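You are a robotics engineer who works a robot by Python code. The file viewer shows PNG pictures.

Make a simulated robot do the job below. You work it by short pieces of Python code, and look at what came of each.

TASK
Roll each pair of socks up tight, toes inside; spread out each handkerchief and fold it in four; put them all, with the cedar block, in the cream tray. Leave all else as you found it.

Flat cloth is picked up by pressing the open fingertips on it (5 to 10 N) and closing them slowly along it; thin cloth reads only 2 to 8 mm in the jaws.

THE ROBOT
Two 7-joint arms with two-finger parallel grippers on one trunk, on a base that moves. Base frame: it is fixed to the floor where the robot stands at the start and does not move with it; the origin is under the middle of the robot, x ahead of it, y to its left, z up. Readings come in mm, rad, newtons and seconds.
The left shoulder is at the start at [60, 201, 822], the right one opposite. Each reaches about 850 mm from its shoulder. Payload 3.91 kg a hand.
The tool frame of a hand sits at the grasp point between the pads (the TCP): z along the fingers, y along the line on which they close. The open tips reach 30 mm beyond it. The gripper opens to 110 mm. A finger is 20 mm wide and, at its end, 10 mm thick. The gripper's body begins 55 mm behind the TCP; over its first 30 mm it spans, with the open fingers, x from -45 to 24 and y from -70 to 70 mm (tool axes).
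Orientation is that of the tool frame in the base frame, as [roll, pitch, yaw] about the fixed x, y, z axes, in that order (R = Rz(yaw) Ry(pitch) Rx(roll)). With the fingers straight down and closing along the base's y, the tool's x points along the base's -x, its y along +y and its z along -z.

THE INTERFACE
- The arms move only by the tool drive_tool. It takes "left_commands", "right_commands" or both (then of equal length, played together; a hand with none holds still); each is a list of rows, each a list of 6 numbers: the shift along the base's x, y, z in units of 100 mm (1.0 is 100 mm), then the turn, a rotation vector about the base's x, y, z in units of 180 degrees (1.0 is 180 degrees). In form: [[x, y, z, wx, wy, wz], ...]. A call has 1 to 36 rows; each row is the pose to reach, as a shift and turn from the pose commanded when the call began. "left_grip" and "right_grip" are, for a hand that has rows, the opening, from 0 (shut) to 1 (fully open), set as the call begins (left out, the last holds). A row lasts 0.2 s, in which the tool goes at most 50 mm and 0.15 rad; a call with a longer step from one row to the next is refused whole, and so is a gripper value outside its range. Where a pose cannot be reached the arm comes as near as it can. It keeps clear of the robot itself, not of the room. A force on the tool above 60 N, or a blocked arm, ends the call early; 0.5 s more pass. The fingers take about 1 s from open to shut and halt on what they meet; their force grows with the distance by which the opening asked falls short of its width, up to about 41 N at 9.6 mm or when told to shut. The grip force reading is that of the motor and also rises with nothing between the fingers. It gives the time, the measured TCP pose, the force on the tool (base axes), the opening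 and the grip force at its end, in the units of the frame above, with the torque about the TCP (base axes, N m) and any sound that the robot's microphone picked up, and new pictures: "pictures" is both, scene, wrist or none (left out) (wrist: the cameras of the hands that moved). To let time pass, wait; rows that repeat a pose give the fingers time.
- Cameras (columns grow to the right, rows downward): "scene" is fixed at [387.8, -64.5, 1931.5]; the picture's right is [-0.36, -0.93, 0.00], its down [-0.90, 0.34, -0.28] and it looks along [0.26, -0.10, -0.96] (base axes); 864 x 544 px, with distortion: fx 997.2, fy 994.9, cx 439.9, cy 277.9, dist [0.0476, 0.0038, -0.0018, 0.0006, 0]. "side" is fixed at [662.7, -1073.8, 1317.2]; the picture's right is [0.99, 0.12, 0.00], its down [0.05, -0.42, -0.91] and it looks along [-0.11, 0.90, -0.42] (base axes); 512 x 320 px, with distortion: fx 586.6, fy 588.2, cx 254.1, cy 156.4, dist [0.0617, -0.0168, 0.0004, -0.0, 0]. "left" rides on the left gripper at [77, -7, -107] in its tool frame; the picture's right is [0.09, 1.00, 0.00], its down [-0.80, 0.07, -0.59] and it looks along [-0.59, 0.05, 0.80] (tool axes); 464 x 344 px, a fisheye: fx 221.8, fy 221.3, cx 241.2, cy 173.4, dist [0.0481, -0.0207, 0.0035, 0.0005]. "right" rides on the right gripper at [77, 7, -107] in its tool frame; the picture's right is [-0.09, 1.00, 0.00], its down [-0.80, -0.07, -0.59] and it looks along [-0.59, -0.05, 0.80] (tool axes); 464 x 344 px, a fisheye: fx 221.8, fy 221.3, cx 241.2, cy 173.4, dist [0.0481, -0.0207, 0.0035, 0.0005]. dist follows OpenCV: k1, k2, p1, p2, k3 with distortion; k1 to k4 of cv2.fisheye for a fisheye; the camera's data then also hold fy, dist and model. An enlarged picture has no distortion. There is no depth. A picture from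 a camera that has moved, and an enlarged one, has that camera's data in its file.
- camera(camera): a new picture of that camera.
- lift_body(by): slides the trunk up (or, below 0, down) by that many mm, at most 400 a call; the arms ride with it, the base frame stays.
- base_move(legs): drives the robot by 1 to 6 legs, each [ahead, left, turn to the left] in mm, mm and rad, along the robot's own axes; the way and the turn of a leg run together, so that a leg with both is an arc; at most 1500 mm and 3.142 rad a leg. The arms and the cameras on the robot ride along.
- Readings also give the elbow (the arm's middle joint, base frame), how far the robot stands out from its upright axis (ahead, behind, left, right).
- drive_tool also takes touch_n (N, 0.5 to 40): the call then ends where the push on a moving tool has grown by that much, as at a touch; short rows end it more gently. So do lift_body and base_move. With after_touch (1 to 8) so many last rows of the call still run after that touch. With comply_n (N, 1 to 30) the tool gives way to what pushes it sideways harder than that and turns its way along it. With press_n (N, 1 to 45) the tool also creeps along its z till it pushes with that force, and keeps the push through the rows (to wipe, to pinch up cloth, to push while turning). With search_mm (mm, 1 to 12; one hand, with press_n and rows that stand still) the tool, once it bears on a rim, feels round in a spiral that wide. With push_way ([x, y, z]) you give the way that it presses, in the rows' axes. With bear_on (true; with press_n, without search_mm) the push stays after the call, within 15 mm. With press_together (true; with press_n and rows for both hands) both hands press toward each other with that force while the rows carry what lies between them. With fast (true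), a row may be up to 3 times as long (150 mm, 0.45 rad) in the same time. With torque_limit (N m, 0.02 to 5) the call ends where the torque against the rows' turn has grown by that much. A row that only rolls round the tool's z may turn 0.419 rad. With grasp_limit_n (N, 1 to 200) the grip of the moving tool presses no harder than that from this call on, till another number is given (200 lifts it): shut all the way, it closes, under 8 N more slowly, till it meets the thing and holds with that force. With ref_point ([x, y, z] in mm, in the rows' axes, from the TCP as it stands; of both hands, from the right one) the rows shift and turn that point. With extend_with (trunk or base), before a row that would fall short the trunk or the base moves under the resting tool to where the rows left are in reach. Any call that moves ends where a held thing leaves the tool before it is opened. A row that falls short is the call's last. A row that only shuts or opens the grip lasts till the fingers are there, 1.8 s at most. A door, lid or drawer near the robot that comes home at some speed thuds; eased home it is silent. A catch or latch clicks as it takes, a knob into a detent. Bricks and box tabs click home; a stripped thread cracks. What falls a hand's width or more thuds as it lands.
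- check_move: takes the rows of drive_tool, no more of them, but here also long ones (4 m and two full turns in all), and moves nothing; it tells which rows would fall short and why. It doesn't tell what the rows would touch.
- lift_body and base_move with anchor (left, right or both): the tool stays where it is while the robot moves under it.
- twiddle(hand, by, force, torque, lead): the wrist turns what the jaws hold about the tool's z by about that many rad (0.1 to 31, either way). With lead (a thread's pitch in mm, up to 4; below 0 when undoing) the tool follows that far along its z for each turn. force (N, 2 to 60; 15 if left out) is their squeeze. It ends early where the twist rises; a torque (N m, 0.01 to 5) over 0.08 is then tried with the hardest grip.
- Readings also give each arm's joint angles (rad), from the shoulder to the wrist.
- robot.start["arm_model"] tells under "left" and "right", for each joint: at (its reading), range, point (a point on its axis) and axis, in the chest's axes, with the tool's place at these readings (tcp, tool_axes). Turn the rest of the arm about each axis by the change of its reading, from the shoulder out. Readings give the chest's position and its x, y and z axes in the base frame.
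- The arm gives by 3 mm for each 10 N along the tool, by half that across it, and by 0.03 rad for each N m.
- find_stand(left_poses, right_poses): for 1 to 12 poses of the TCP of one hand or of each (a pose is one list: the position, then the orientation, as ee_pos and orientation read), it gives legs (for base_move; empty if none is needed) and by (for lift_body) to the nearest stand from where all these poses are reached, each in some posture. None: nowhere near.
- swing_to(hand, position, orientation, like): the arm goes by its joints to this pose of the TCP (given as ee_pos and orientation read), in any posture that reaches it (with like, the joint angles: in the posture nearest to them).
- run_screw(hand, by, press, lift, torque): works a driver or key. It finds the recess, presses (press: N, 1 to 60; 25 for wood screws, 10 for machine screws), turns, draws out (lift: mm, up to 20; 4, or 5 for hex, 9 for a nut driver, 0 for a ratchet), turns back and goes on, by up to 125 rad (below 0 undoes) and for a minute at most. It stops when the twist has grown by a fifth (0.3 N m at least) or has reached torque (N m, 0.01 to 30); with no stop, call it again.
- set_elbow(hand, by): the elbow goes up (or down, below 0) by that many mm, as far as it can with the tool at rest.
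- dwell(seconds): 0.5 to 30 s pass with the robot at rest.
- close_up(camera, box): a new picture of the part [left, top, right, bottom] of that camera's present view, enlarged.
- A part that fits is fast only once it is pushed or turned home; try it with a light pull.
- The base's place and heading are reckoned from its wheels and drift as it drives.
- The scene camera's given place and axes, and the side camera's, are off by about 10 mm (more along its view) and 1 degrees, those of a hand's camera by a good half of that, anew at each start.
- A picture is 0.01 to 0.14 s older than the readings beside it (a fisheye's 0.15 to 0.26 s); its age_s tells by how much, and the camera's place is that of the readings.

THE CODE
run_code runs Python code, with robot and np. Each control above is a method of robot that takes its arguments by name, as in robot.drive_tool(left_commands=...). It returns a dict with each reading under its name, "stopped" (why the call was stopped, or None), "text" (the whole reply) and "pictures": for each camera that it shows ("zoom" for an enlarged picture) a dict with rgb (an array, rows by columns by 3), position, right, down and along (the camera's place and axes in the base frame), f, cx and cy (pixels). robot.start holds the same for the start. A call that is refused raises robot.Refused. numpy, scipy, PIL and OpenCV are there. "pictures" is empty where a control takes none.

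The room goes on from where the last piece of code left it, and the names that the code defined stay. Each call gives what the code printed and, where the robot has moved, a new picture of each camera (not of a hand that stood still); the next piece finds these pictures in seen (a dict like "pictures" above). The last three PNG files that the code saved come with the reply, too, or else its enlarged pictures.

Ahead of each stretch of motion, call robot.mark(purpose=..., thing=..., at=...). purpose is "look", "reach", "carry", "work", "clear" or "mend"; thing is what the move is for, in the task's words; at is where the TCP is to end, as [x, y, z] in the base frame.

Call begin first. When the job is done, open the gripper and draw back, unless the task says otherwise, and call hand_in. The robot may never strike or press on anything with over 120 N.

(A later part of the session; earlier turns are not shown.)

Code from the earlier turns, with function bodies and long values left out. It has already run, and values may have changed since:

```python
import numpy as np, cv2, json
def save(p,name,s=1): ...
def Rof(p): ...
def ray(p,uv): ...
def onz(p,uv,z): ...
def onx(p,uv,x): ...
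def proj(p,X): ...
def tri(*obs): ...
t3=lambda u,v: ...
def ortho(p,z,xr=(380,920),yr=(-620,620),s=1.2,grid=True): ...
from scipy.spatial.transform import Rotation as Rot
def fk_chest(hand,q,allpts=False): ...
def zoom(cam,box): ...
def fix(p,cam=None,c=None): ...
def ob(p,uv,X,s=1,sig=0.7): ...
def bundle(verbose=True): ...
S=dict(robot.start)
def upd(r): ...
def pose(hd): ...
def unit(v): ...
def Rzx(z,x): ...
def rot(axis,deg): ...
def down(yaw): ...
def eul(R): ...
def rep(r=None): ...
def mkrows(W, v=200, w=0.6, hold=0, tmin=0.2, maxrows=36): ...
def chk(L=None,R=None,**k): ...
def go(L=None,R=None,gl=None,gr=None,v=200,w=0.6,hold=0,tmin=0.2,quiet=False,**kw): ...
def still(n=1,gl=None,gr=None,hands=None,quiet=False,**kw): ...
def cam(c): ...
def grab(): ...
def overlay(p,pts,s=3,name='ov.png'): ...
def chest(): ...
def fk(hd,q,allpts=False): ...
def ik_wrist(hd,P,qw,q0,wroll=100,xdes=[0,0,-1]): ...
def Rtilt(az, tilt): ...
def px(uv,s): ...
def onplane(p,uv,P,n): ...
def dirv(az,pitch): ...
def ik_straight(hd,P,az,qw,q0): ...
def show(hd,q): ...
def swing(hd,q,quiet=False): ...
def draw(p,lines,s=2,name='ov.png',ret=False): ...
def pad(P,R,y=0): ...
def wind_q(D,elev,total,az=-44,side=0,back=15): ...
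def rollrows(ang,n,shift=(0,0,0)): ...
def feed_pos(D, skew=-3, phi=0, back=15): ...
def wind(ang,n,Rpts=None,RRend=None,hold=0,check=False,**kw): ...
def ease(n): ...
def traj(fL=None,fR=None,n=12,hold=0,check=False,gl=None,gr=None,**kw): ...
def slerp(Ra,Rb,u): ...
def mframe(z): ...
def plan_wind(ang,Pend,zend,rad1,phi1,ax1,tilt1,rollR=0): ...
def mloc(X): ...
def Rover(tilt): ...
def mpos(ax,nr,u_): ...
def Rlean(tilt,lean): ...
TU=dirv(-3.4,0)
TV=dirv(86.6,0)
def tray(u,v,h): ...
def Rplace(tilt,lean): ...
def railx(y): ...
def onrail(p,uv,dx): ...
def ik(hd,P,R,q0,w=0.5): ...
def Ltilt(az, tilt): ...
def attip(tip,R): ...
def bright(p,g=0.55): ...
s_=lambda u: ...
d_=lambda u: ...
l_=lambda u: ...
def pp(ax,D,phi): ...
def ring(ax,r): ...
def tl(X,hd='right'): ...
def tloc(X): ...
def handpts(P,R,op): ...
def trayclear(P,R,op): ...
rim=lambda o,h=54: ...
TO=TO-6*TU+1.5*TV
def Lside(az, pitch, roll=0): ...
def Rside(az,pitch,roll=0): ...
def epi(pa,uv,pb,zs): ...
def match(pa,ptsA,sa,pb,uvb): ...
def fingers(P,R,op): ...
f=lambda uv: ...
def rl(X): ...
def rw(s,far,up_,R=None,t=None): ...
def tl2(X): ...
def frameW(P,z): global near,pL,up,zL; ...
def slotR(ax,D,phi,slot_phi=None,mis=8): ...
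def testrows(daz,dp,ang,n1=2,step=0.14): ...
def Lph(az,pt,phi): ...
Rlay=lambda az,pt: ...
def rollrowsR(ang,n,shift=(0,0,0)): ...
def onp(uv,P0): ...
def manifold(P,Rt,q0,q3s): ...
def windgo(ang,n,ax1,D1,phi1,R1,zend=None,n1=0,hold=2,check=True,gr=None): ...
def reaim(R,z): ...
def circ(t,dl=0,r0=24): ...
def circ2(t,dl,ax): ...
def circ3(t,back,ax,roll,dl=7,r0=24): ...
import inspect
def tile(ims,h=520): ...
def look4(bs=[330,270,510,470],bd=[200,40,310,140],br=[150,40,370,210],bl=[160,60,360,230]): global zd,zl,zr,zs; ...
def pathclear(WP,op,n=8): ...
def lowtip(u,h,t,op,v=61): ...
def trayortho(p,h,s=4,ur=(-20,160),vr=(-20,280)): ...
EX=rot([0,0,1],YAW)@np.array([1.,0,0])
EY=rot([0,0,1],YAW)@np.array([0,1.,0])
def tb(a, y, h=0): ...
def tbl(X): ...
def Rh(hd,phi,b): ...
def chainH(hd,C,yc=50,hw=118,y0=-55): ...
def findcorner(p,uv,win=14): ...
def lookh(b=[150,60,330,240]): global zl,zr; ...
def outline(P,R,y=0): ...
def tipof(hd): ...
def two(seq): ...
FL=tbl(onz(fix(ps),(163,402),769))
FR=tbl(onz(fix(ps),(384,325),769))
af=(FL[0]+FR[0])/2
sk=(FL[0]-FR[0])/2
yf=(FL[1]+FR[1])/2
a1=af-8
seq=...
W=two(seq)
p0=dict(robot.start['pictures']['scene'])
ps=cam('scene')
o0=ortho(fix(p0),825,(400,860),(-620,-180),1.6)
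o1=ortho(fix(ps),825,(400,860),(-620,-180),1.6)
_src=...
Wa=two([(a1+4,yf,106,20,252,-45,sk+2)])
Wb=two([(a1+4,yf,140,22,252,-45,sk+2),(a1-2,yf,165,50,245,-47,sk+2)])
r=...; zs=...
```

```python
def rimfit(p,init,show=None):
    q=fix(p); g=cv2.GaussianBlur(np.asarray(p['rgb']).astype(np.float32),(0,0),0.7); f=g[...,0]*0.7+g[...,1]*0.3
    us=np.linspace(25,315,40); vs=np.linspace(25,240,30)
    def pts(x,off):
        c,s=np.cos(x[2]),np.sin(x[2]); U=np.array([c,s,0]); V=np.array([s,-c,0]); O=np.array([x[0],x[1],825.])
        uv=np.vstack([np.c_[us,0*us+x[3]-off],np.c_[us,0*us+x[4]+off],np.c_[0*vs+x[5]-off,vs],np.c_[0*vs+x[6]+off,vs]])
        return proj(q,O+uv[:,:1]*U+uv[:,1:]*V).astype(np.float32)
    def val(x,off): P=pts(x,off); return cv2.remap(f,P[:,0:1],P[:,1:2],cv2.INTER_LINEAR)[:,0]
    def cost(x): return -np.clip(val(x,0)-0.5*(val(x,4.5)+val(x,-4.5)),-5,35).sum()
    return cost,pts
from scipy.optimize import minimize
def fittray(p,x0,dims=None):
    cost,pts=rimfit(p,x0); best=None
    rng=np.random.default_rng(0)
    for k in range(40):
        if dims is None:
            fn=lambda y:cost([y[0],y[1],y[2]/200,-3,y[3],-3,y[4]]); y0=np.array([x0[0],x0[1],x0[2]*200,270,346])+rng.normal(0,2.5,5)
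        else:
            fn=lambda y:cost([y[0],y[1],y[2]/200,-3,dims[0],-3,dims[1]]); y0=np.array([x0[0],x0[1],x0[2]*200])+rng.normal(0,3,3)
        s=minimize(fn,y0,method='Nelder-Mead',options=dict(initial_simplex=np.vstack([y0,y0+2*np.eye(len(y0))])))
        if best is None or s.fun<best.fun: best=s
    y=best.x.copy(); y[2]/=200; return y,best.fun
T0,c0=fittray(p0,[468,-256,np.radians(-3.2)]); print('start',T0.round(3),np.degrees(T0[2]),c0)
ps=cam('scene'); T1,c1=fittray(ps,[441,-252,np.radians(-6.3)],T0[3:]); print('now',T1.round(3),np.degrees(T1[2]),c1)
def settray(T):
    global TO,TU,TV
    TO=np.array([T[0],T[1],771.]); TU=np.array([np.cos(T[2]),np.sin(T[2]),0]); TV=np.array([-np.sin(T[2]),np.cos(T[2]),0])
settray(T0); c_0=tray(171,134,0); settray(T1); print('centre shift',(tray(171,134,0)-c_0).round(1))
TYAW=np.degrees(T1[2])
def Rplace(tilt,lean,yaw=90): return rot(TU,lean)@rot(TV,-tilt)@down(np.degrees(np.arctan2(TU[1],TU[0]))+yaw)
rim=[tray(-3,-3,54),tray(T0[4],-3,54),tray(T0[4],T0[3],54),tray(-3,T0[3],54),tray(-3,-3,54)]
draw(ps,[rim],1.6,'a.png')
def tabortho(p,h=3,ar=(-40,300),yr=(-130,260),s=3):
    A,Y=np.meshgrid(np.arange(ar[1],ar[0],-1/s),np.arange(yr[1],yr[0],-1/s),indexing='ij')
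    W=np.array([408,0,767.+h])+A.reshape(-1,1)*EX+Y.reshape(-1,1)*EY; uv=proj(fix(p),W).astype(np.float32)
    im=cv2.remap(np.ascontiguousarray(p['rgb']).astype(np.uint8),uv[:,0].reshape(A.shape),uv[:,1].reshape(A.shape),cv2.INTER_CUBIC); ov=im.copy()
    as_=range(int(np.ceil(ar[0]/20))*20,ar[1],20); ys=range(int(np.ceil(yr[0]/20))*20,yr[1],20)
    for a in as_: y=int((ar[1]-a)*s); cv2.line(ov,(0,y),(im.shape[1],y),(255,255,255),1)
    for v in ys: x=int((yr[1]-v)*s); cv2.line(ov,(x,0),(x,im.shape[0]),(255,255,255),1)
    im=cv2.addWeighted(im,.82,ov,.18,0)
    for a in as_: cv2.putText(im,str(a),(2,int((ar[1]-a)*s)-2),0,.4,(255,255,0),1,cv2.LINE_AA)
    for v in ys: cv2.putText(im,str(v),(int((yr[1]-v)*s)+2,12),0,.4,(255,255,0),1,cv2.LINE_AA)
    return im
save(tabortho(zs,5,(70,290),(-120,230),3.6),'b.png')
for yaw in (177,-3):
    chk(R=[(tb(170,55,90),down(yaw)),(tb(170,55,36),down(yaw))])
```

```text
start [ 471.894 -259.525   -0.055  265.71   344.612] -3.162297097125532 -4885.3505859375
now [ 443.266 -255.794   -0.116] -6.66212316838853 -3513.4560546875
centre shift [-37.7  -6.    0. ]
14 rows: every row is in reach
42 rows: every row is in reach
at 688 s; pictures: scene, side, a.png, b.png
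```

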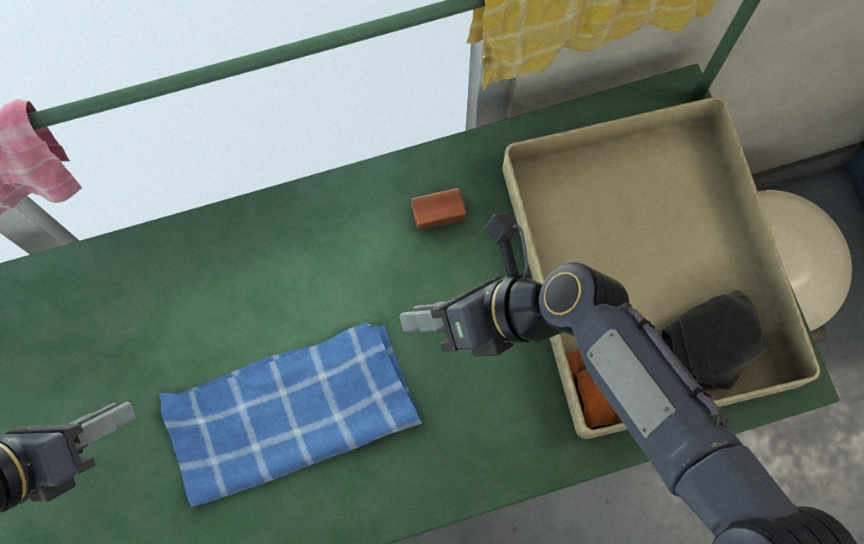

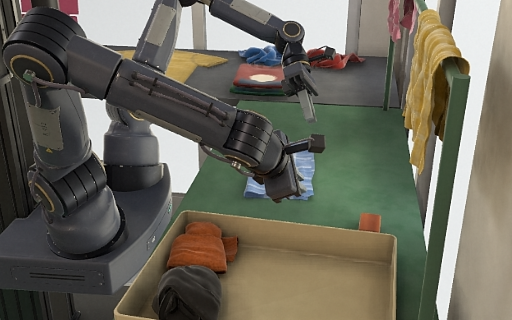

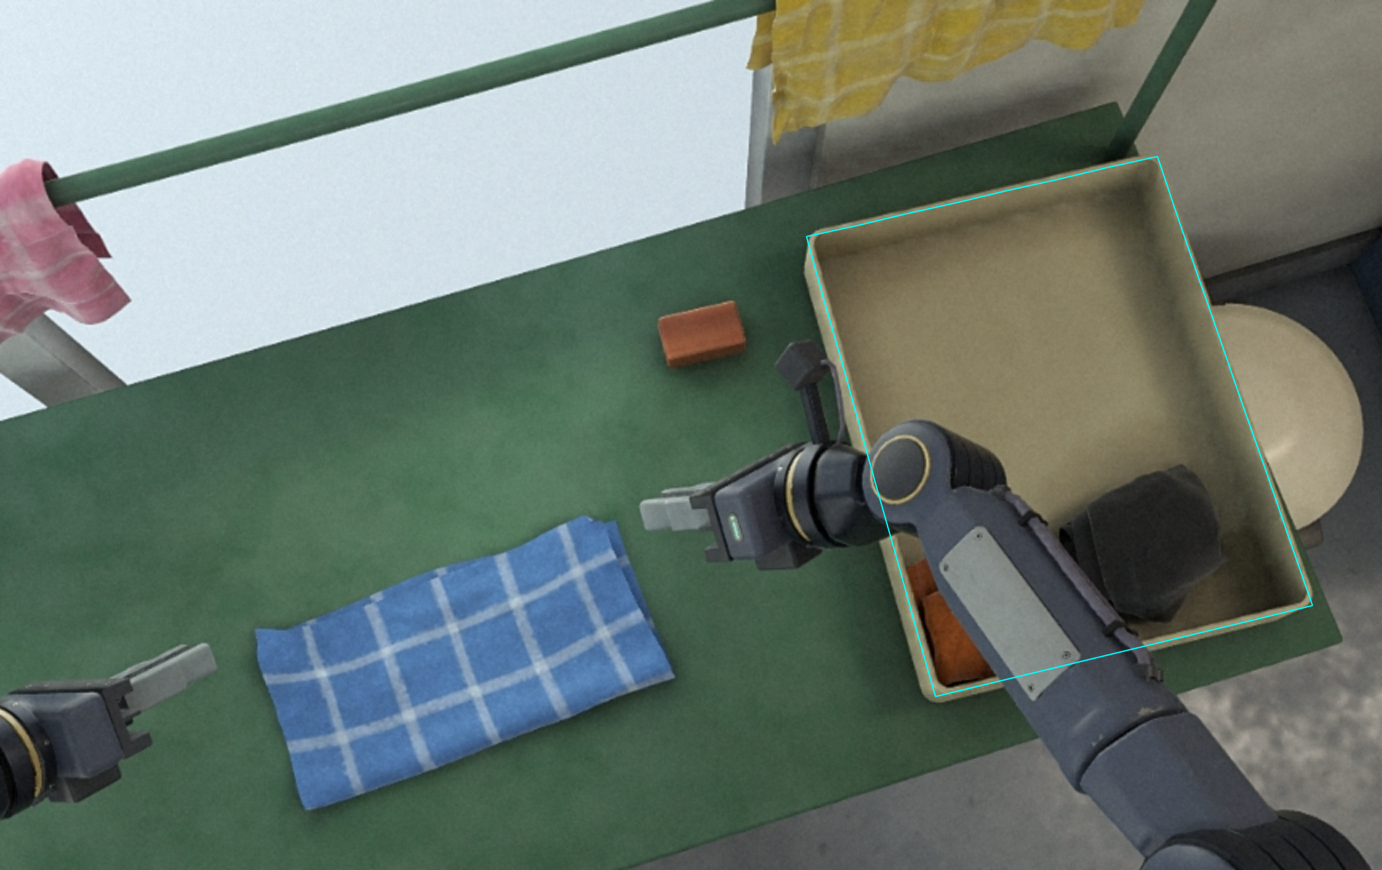

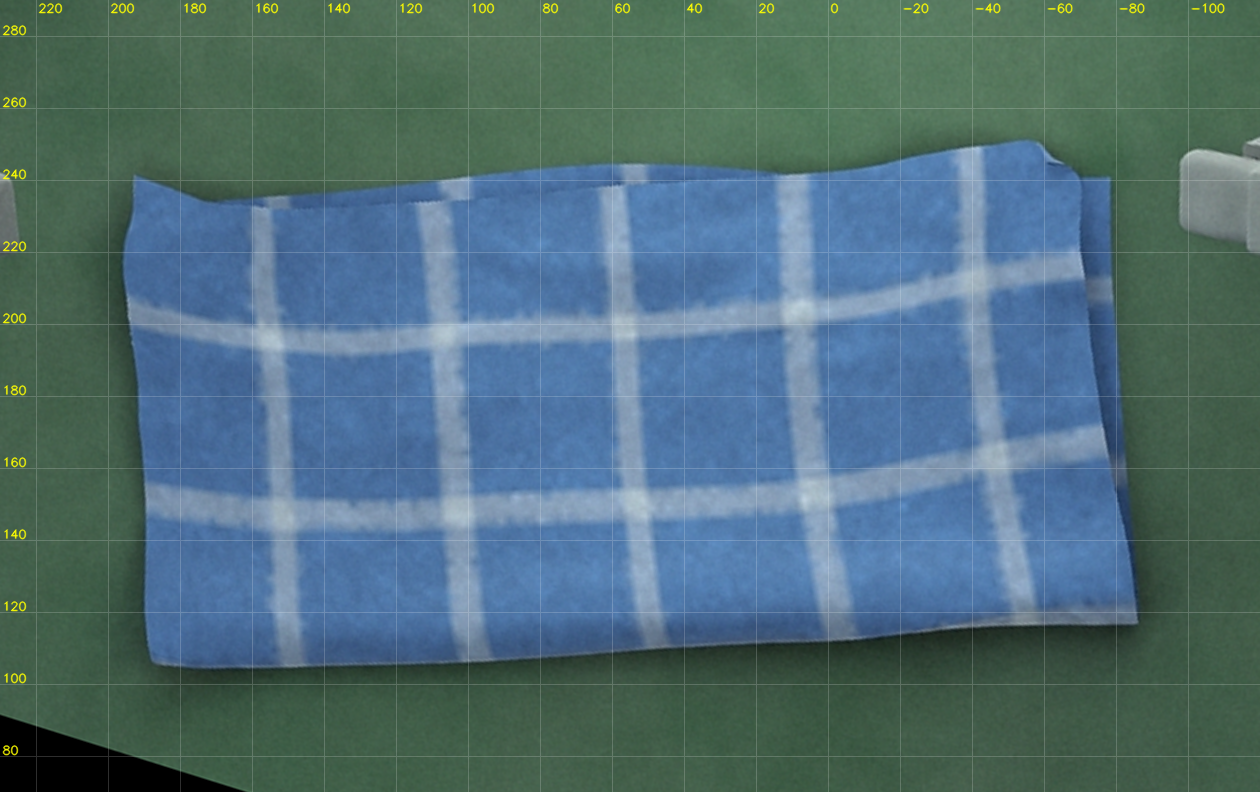

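```python
Rp=down(179.8); Pp=tb(172,54.5,36)
WP=[(tb(190,10,85),rot(EX,12)@Rp),(tb(173,52,56),Rp),(Pp,Rp)]
print([ (P.round(0),R[:,2].round(2)) for P,R in WP], [tbl(handpts(P,R,46))[:,2].min() for P,R in WP])
r=chk(R=WP,v=[140,110,50])
if 'every' in r['text']:
    robot.mark(purpose='reach',thing='blue handkerchief (middle of the folded strip)',at=Pp.tolist())
    r=go(R=WP,gr=46,v=[140,110,50],quiet=True)
    r=still(4,hands=['right'],press_n=7)
    r=still(4,gr=0,press_n=7)
    lookh([130,50,350,220]); zd=zoom('side',[190,110,360,215]); save(zd,'b.png',2.6); zs=zoom('scene',[120,270,480,530]); save(zs,'c.png',1.5)
```

```text
[(array([598.,   0., 852.]), array([ 0.01,  0.21, -0.98])), (array([583.,  43., 823.]), array([ 0.,  0., -1.])), (array([583.,  46., 803.]), array([ 0.,  0., -1.]))] [np.float64(49.0), np.float64(26.0), np.float64(6.0)]
12 rows: every row is in reach
t=692.7 stop=None
 L p=[633.0, 232.7, 836.3] z=[0.27, -0.7, -0.66] x=[0.91, -0.04, 0.42] F=[1.1, 0.7, -0.2] open=12.5 gf=0.1 q=[0.66, 0.38, 0.65, 1.71, 0.31, 0.88, 2.62]
 R p=[582.3, 45.0, 801.6] z=[0.0, -0.0, -1.0] x=[1.0, 0.0, 0.0] F=[-1.2, 0.0, 8.3] open=45.5 gf=0.1 q=[-1.31, 1.16, -1.46, 1.53, 0.81, 1.43, 3.0]
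t=694.7 stop=None
 L p=[633.1, 232.7, 836.4] z=[0.27, -0.7, -0.66] x=[0.91, -0.04, 0.42] F=[1.1, 0.8, -0.3] open=12.5 gf=0.2 q=[0.66, 0.38, 0.66, 1.71, 0.31, 0.88, 2.62]
 R p=[582.2, 44.8, 801.7] z=[0.01, -0.0, -1.0] x=[1.0, 0.0, 0.0] F=[0.5, -0.4, 5.9] open=7.6 gf=35.8 q=[-1.31, 1.16, -1.46, 1.53, 0.81, 1.42, 2.99]
at 695 s; pictures: scene, right, side, a.png, b.png, c.png
```

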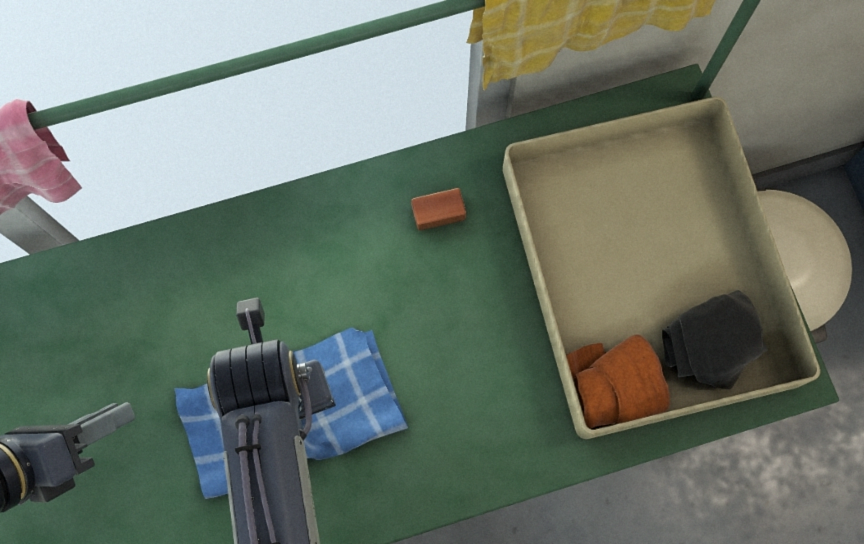

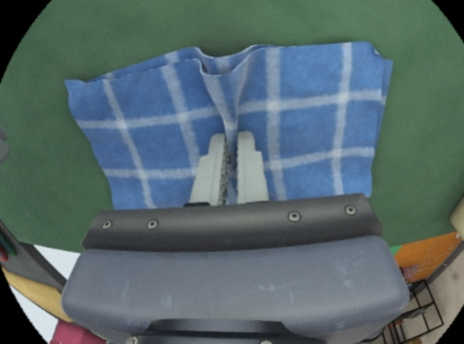

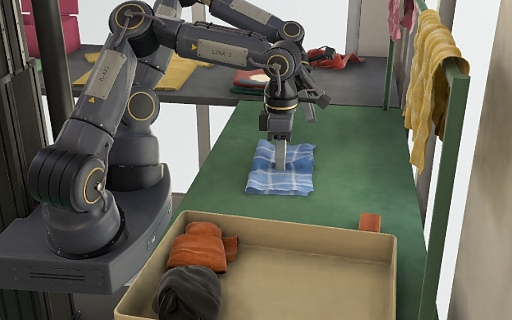

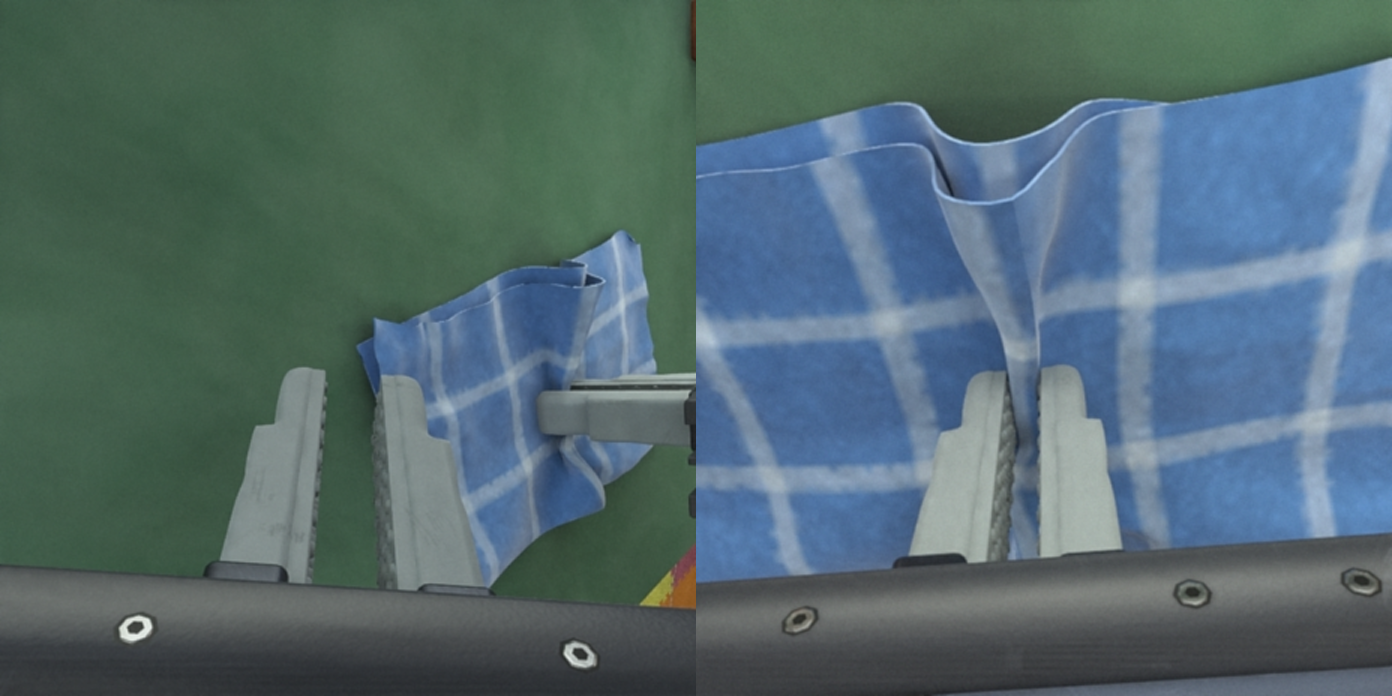

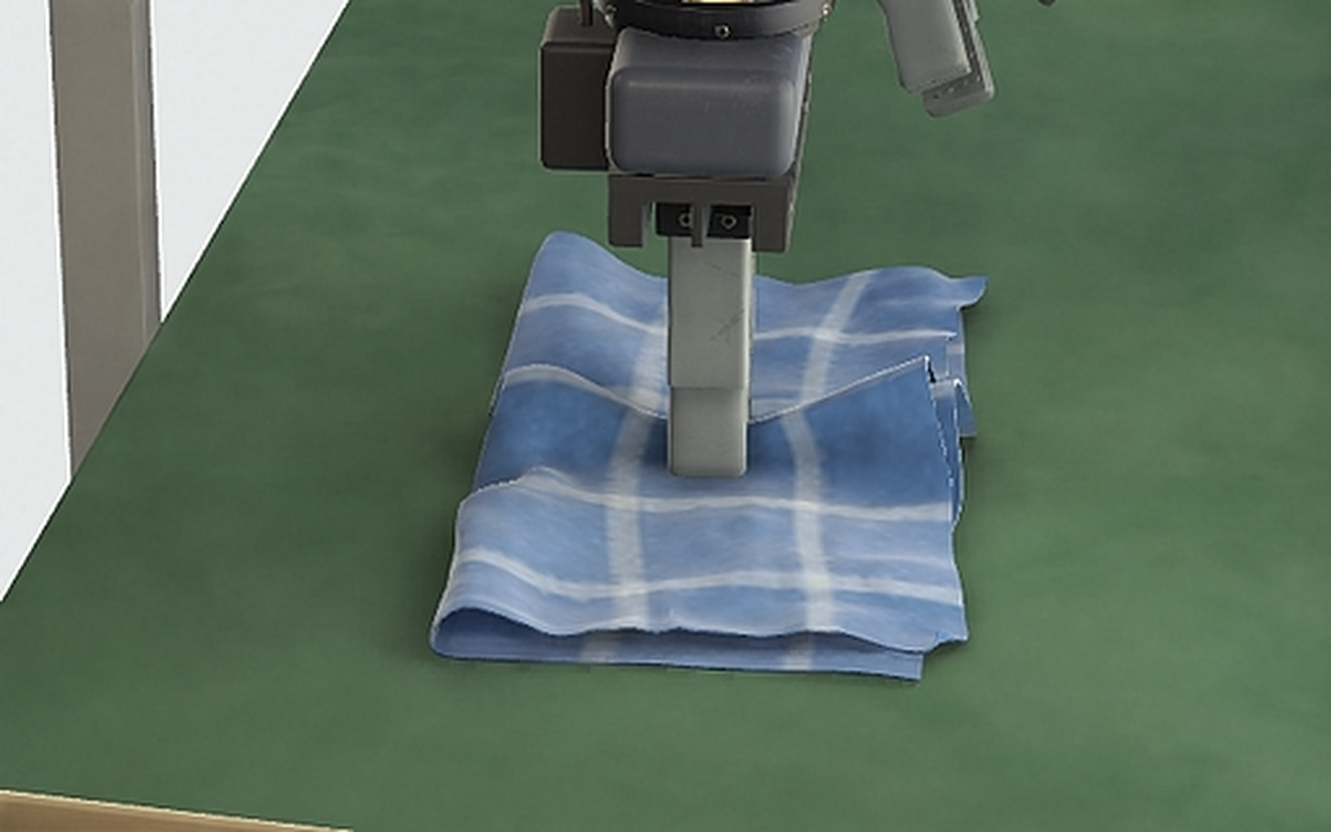

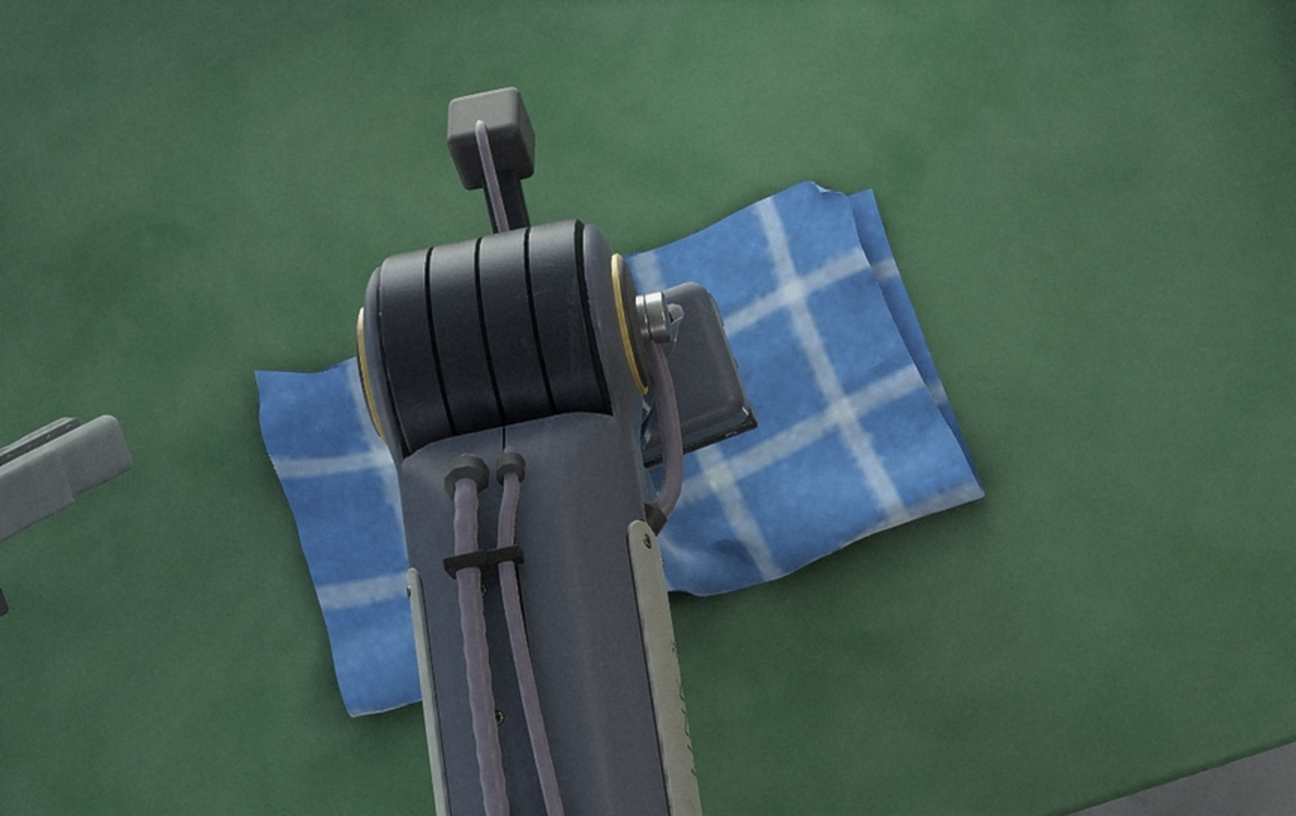

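```python
print(S['right_elbow'],S['left_elbow'])
P,R=pose('right')
WP=[(P+[0,0,70],R),(P+[0,-5,140],down(172)),(np.array([600,-90,975]),rot(EY,-12)@down(135))]
WT=[(tray(300,170,215),Rplace(22,0)),(tray(315,180,170),Rplace(22,0))]
r=chk(R=WP+WT,v=120)
if 'every' in r['text']:
    robot.mark(purpose='work',thing='blue handkerchief (second fold, lifted by its middle)',at=WP[-1][0].tolist())
    r=go(R=WP,v=[90,110,140],hold=2); print(S['right_elbow'])
    lookh([100,20,380,240]); zd=zoom('side',[190,40,400,215]); save(zd,'b.png',2.6)
```

```text
[274.0, 88.0, 1051.0] [293.0, 437.0, 1089.0]
32 rows: right hand would fall short: row 7, 8, 9, 10, 11, 12, 13, 14, 15, 16, 17, 18, 19, 20, 21, 22, 23, 24, 25, 26, 27, 28, 29, 30, 31, 32 (row 7: joint 6, 7 at its end (1 is at the shoulder); short by 5.0 mm and 0.017 rad; another posture of the arm reaches the last pose; with extend_with the robot looks for a place from which the rows are in reach)
at 695 s; pictures: scene, side
```

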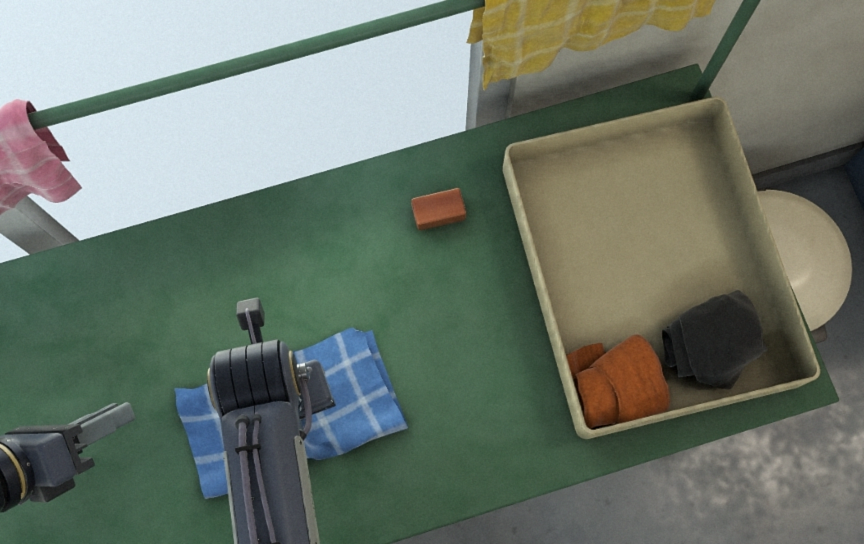

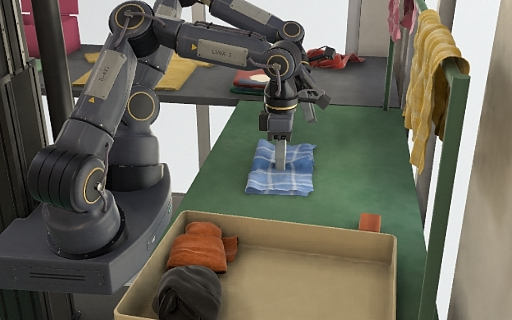

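```python
P,R=pose('right')
WP=[(P+[0,0,60],R),(P+[0,-8,125],rot(EY,-8)@down(-170)),(np.array([600,-90,965]),rot(EY,-18)@down(-135))]
WT=[(tray(290,160,215),Rplace(25,0,-90)),(tray(315,180,170),Rplace(25,0,-90)),(tray(215,180,40),Rplace(30,0,-90))]
r=chk(R=WP+WT,v=120)
q=np.array(S['right_joint angles']); prev=pose('right'); hd='right'
for P_,R_ in WP+WT:
    rv=Rot.from_matrix(R_@prev[1].T).as_rotvec()
    for u in np.linspace(0,1,7)[1:]:
        q,e=ik(hd,prev[0]+(P_-prev[0])*u,Rot.from_rotvec(rv*u).as_matrix()@prev[1],q)
    print(' ',P_.round(0),q.round(2),round(e,1),fk(hd,q,True)[2][3].round(0)); prev=(P_,R_)
```

```text
37 rows: every row is in reach
  [582.  45. 862.] [-1.31  1.22 -1.68  1.41  0.89  1.66  2.95] 0.0 [ 276.  103. 1037.]
  [582.  37. 927.] [-1.37  1.12 -1.76  1.35  0.82  1.65  2.81] 0.0 [ 253.   86. 1062.]
  [600 -90 965] [-1.37  0.85 -1.79  1.46  0.6   1.41  2.03] 0.0 [ 244.   12. 1117.]
  [ 713. -448.  986.] [ 0.03  0.71 -1.22  0.51  0.78  1.58  0.98] 0.0 [ 414. -239. 1061.]
  [ 735. -471.  941.] [ 0.14  0.79 -1.18  0.47  0.83  1.52  0.96] 0.0 [ 433. -256. 1034.]
  [ 636. -460.  811.] [-0.2   0.56 -1.22  1.46  0.83  0.89  0.46] 0.0 [ 369. -209. 1104.]
at 695 s; pictures: scene, side
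```

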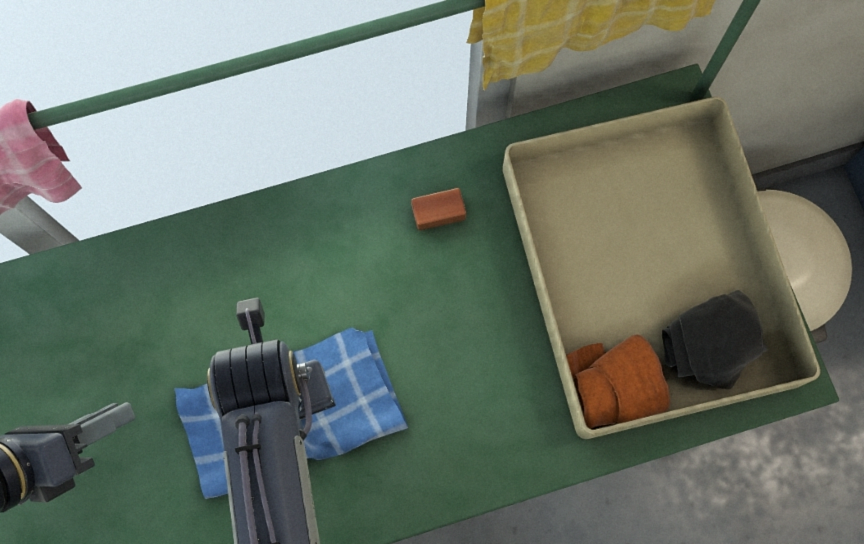

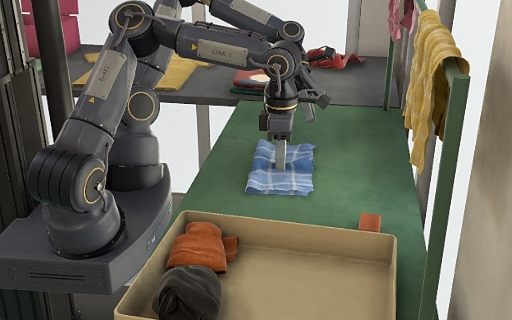

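```python
WP=[(P+[0,0,60],R),(P+[0,-8,125],rot(EY,-5)@down(-168)),(np.array([600,-95,965]),rot(EY,-16)@down(-118))]
r=chk(R=WP+WT,v=120)
if 'every' in r['text']:
    robot.mark(purpose='work',thing='blue handkerchief (second fold, lifted by its middle)',at=WP[-1][0].tolist())
    r=go(R=WP,v=[90,110,140],w=0.7,hold=3); print(S['right_elbow'])
    lookh([100,20,380,240]); zd=zoom('side',[190,40,400,215]); save(zd,'b.png',2.6)
```

```text
40 rows: every row is in reach
t=698.8 stop=None
 L p=[633.2, 232.5, 836.4] z=[0.27, -0.7, -0.66] x=[0.91, -0.04, 0.42] F=[1.0, 1.0, -0.3] open=12.5 gf=0.0 q=[0.66, 0.38, 0.66, 1.71, 0.31, 0.88, 2.62]
 R p=[600.2, -95.2, 961.9] z=[0.27, -0.02, -0.96] x=[0.46, 0.88, 0.11] F=[-0.1, -0.1, -0.9] open=2.0 gf=12.4 q=[-1.38, 0.7, -1.62, 1.44, 0.39, 1.36, 1.87]
[236.0, -35.0, 1138.0]
at 699 s; pictures: scene, right, side, a.png, b.png
```

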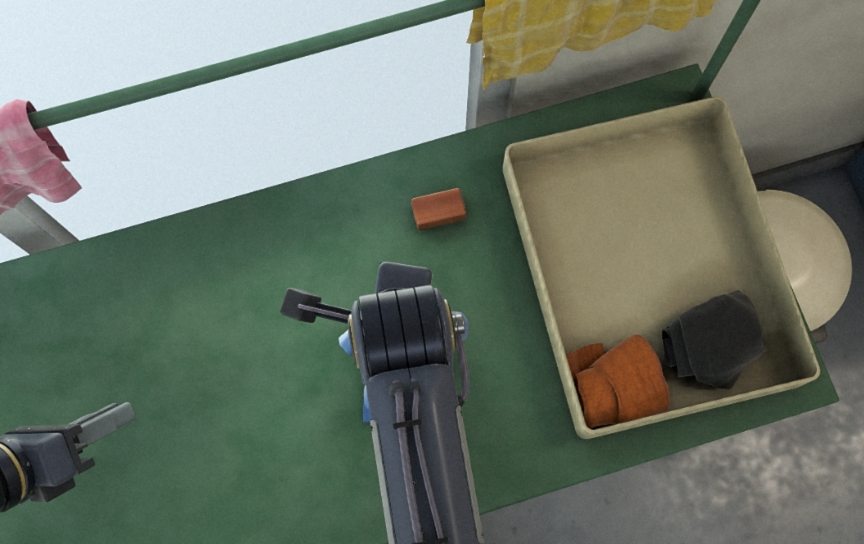

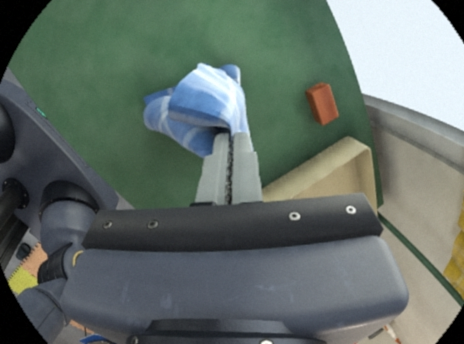

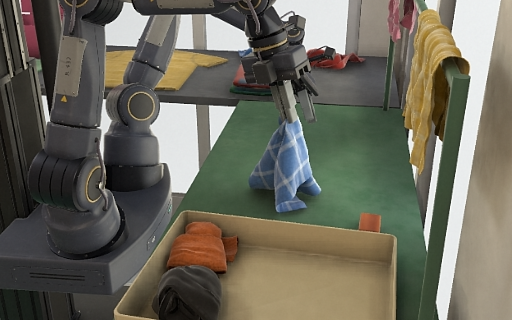

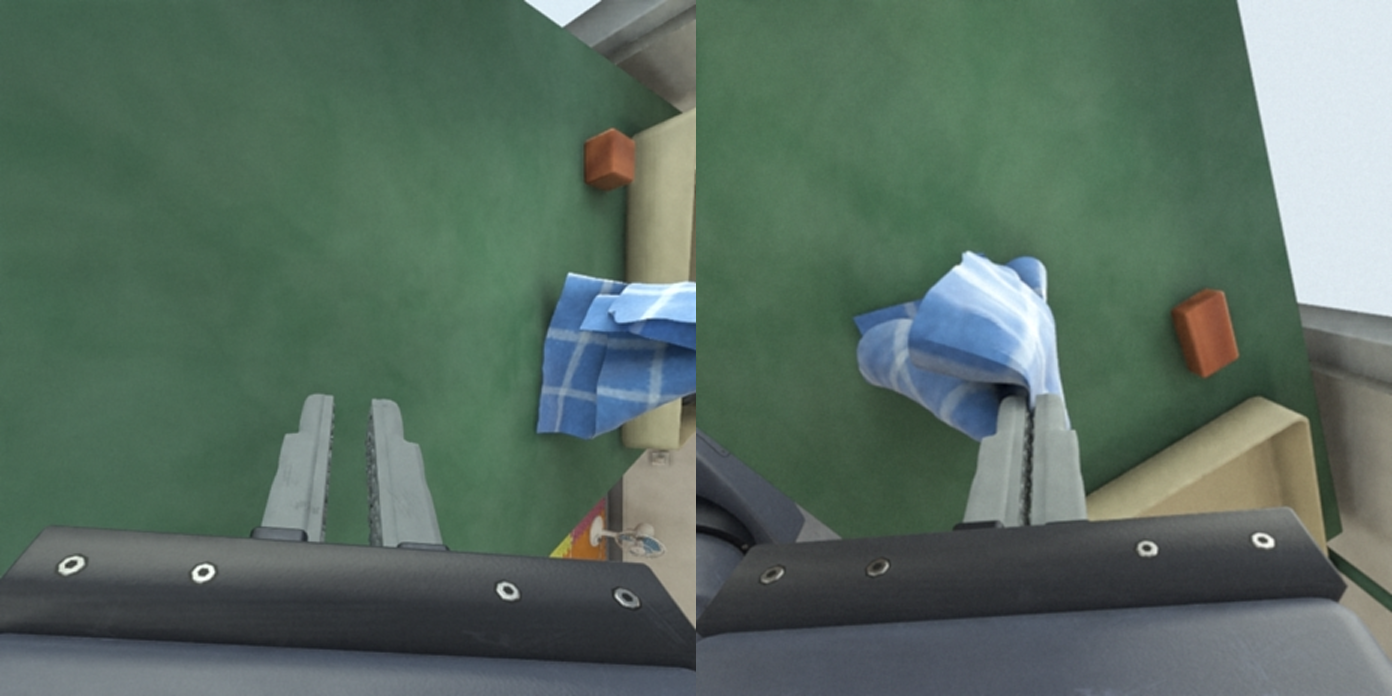

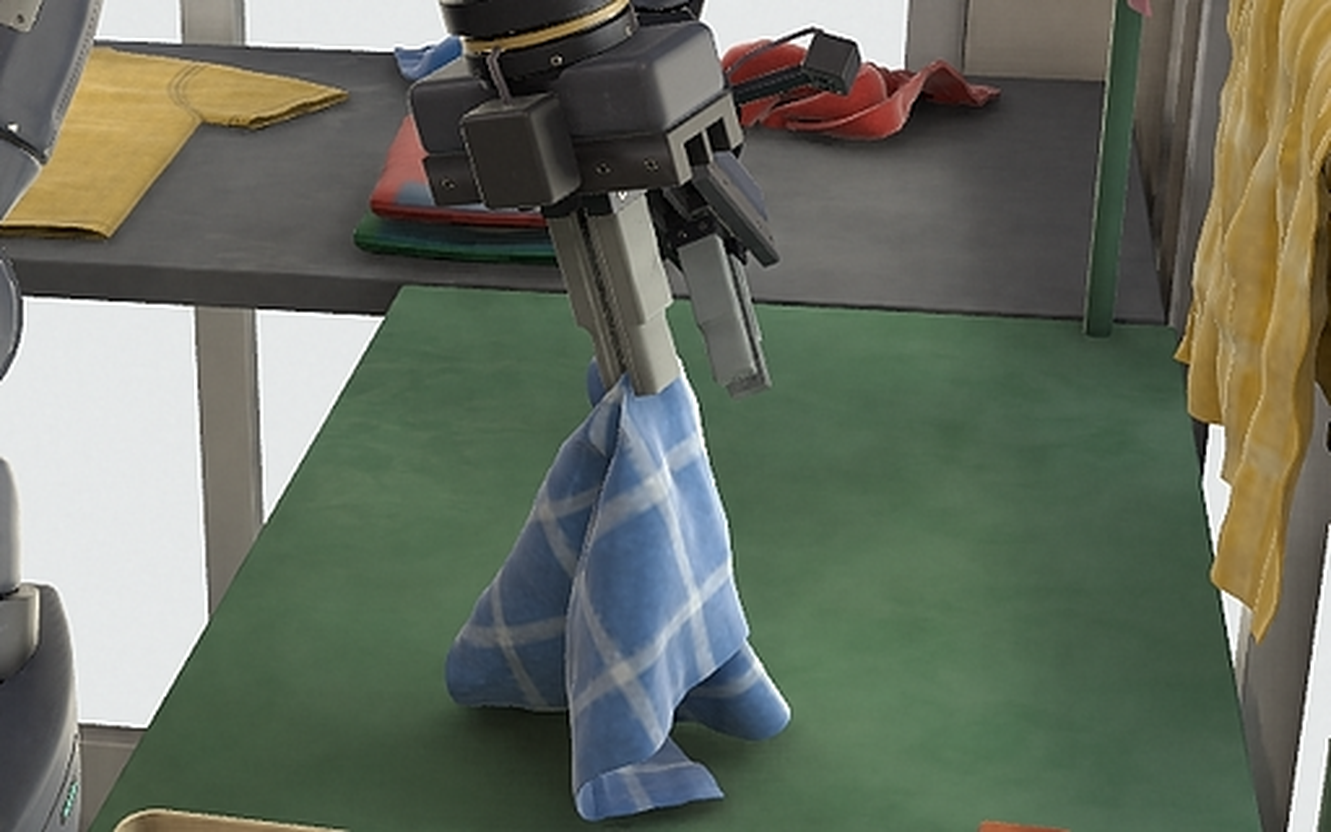

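```python
zl=zoom('left',[290,40,464,230]); zr=zoom('right',[120,40,280,180]); zd=zoom('side',[235,100,335,225])
save(zl,'a.png',2.2); save(zr,'b.png',2.2); save(zd,'c.png',2.8)
print(r['text'][-900:])
```

```text
rce: [1.0, 1.0, -0.3]
left_mean force: [0.92, 1.02, -0.31]
left_ft_torque: [-0.15, 0.07, -0.1]
left_opening: 12.5
left_gripper_force: 0.0
left_joint angles: [0.663, 0.384, 0.656, 1.709, 0.311, 0.881, 2.618]
left_elbow: [293.0, 437.0, 1090.0]
right_ee_pos: [600.2, -95.2, 961.9]
right_orientation: [2.889, -0.114, 1.093]
right_ft_force: [-0.1, -0.1, -0.9]
right_mean force: [-0.08, -0.21, -0.67]
right_ft_torque: [0.02, -0.04, -0.02]
right_opening: 2.0
right_gripper_force: 12.4
right_joint angles: [-1.375, 0.698, -1.621, 1.443, 0.393, 1.363, 1.874]
right_elbow: [236.0, -35.0, 1138.0]
right joints allow a turn about the tool's z of: [1.571, -5.411]
trunk travel left (down, up): [-266.0, 324.0]
robot x, y, heading: [132.4, 56.3, -0.004]
stands out: [560.0, 290.0, 460.0, 290.0]
chest position: [135.1, 55.4, 821.6]
chest axes: [[1.0, 0.002, -0.0016], [-0.002, 1.0, -0.0008], [0.0016, 0.0008, 1.0]]
at 699 s; pictures: a.png, b.png, c.png
```

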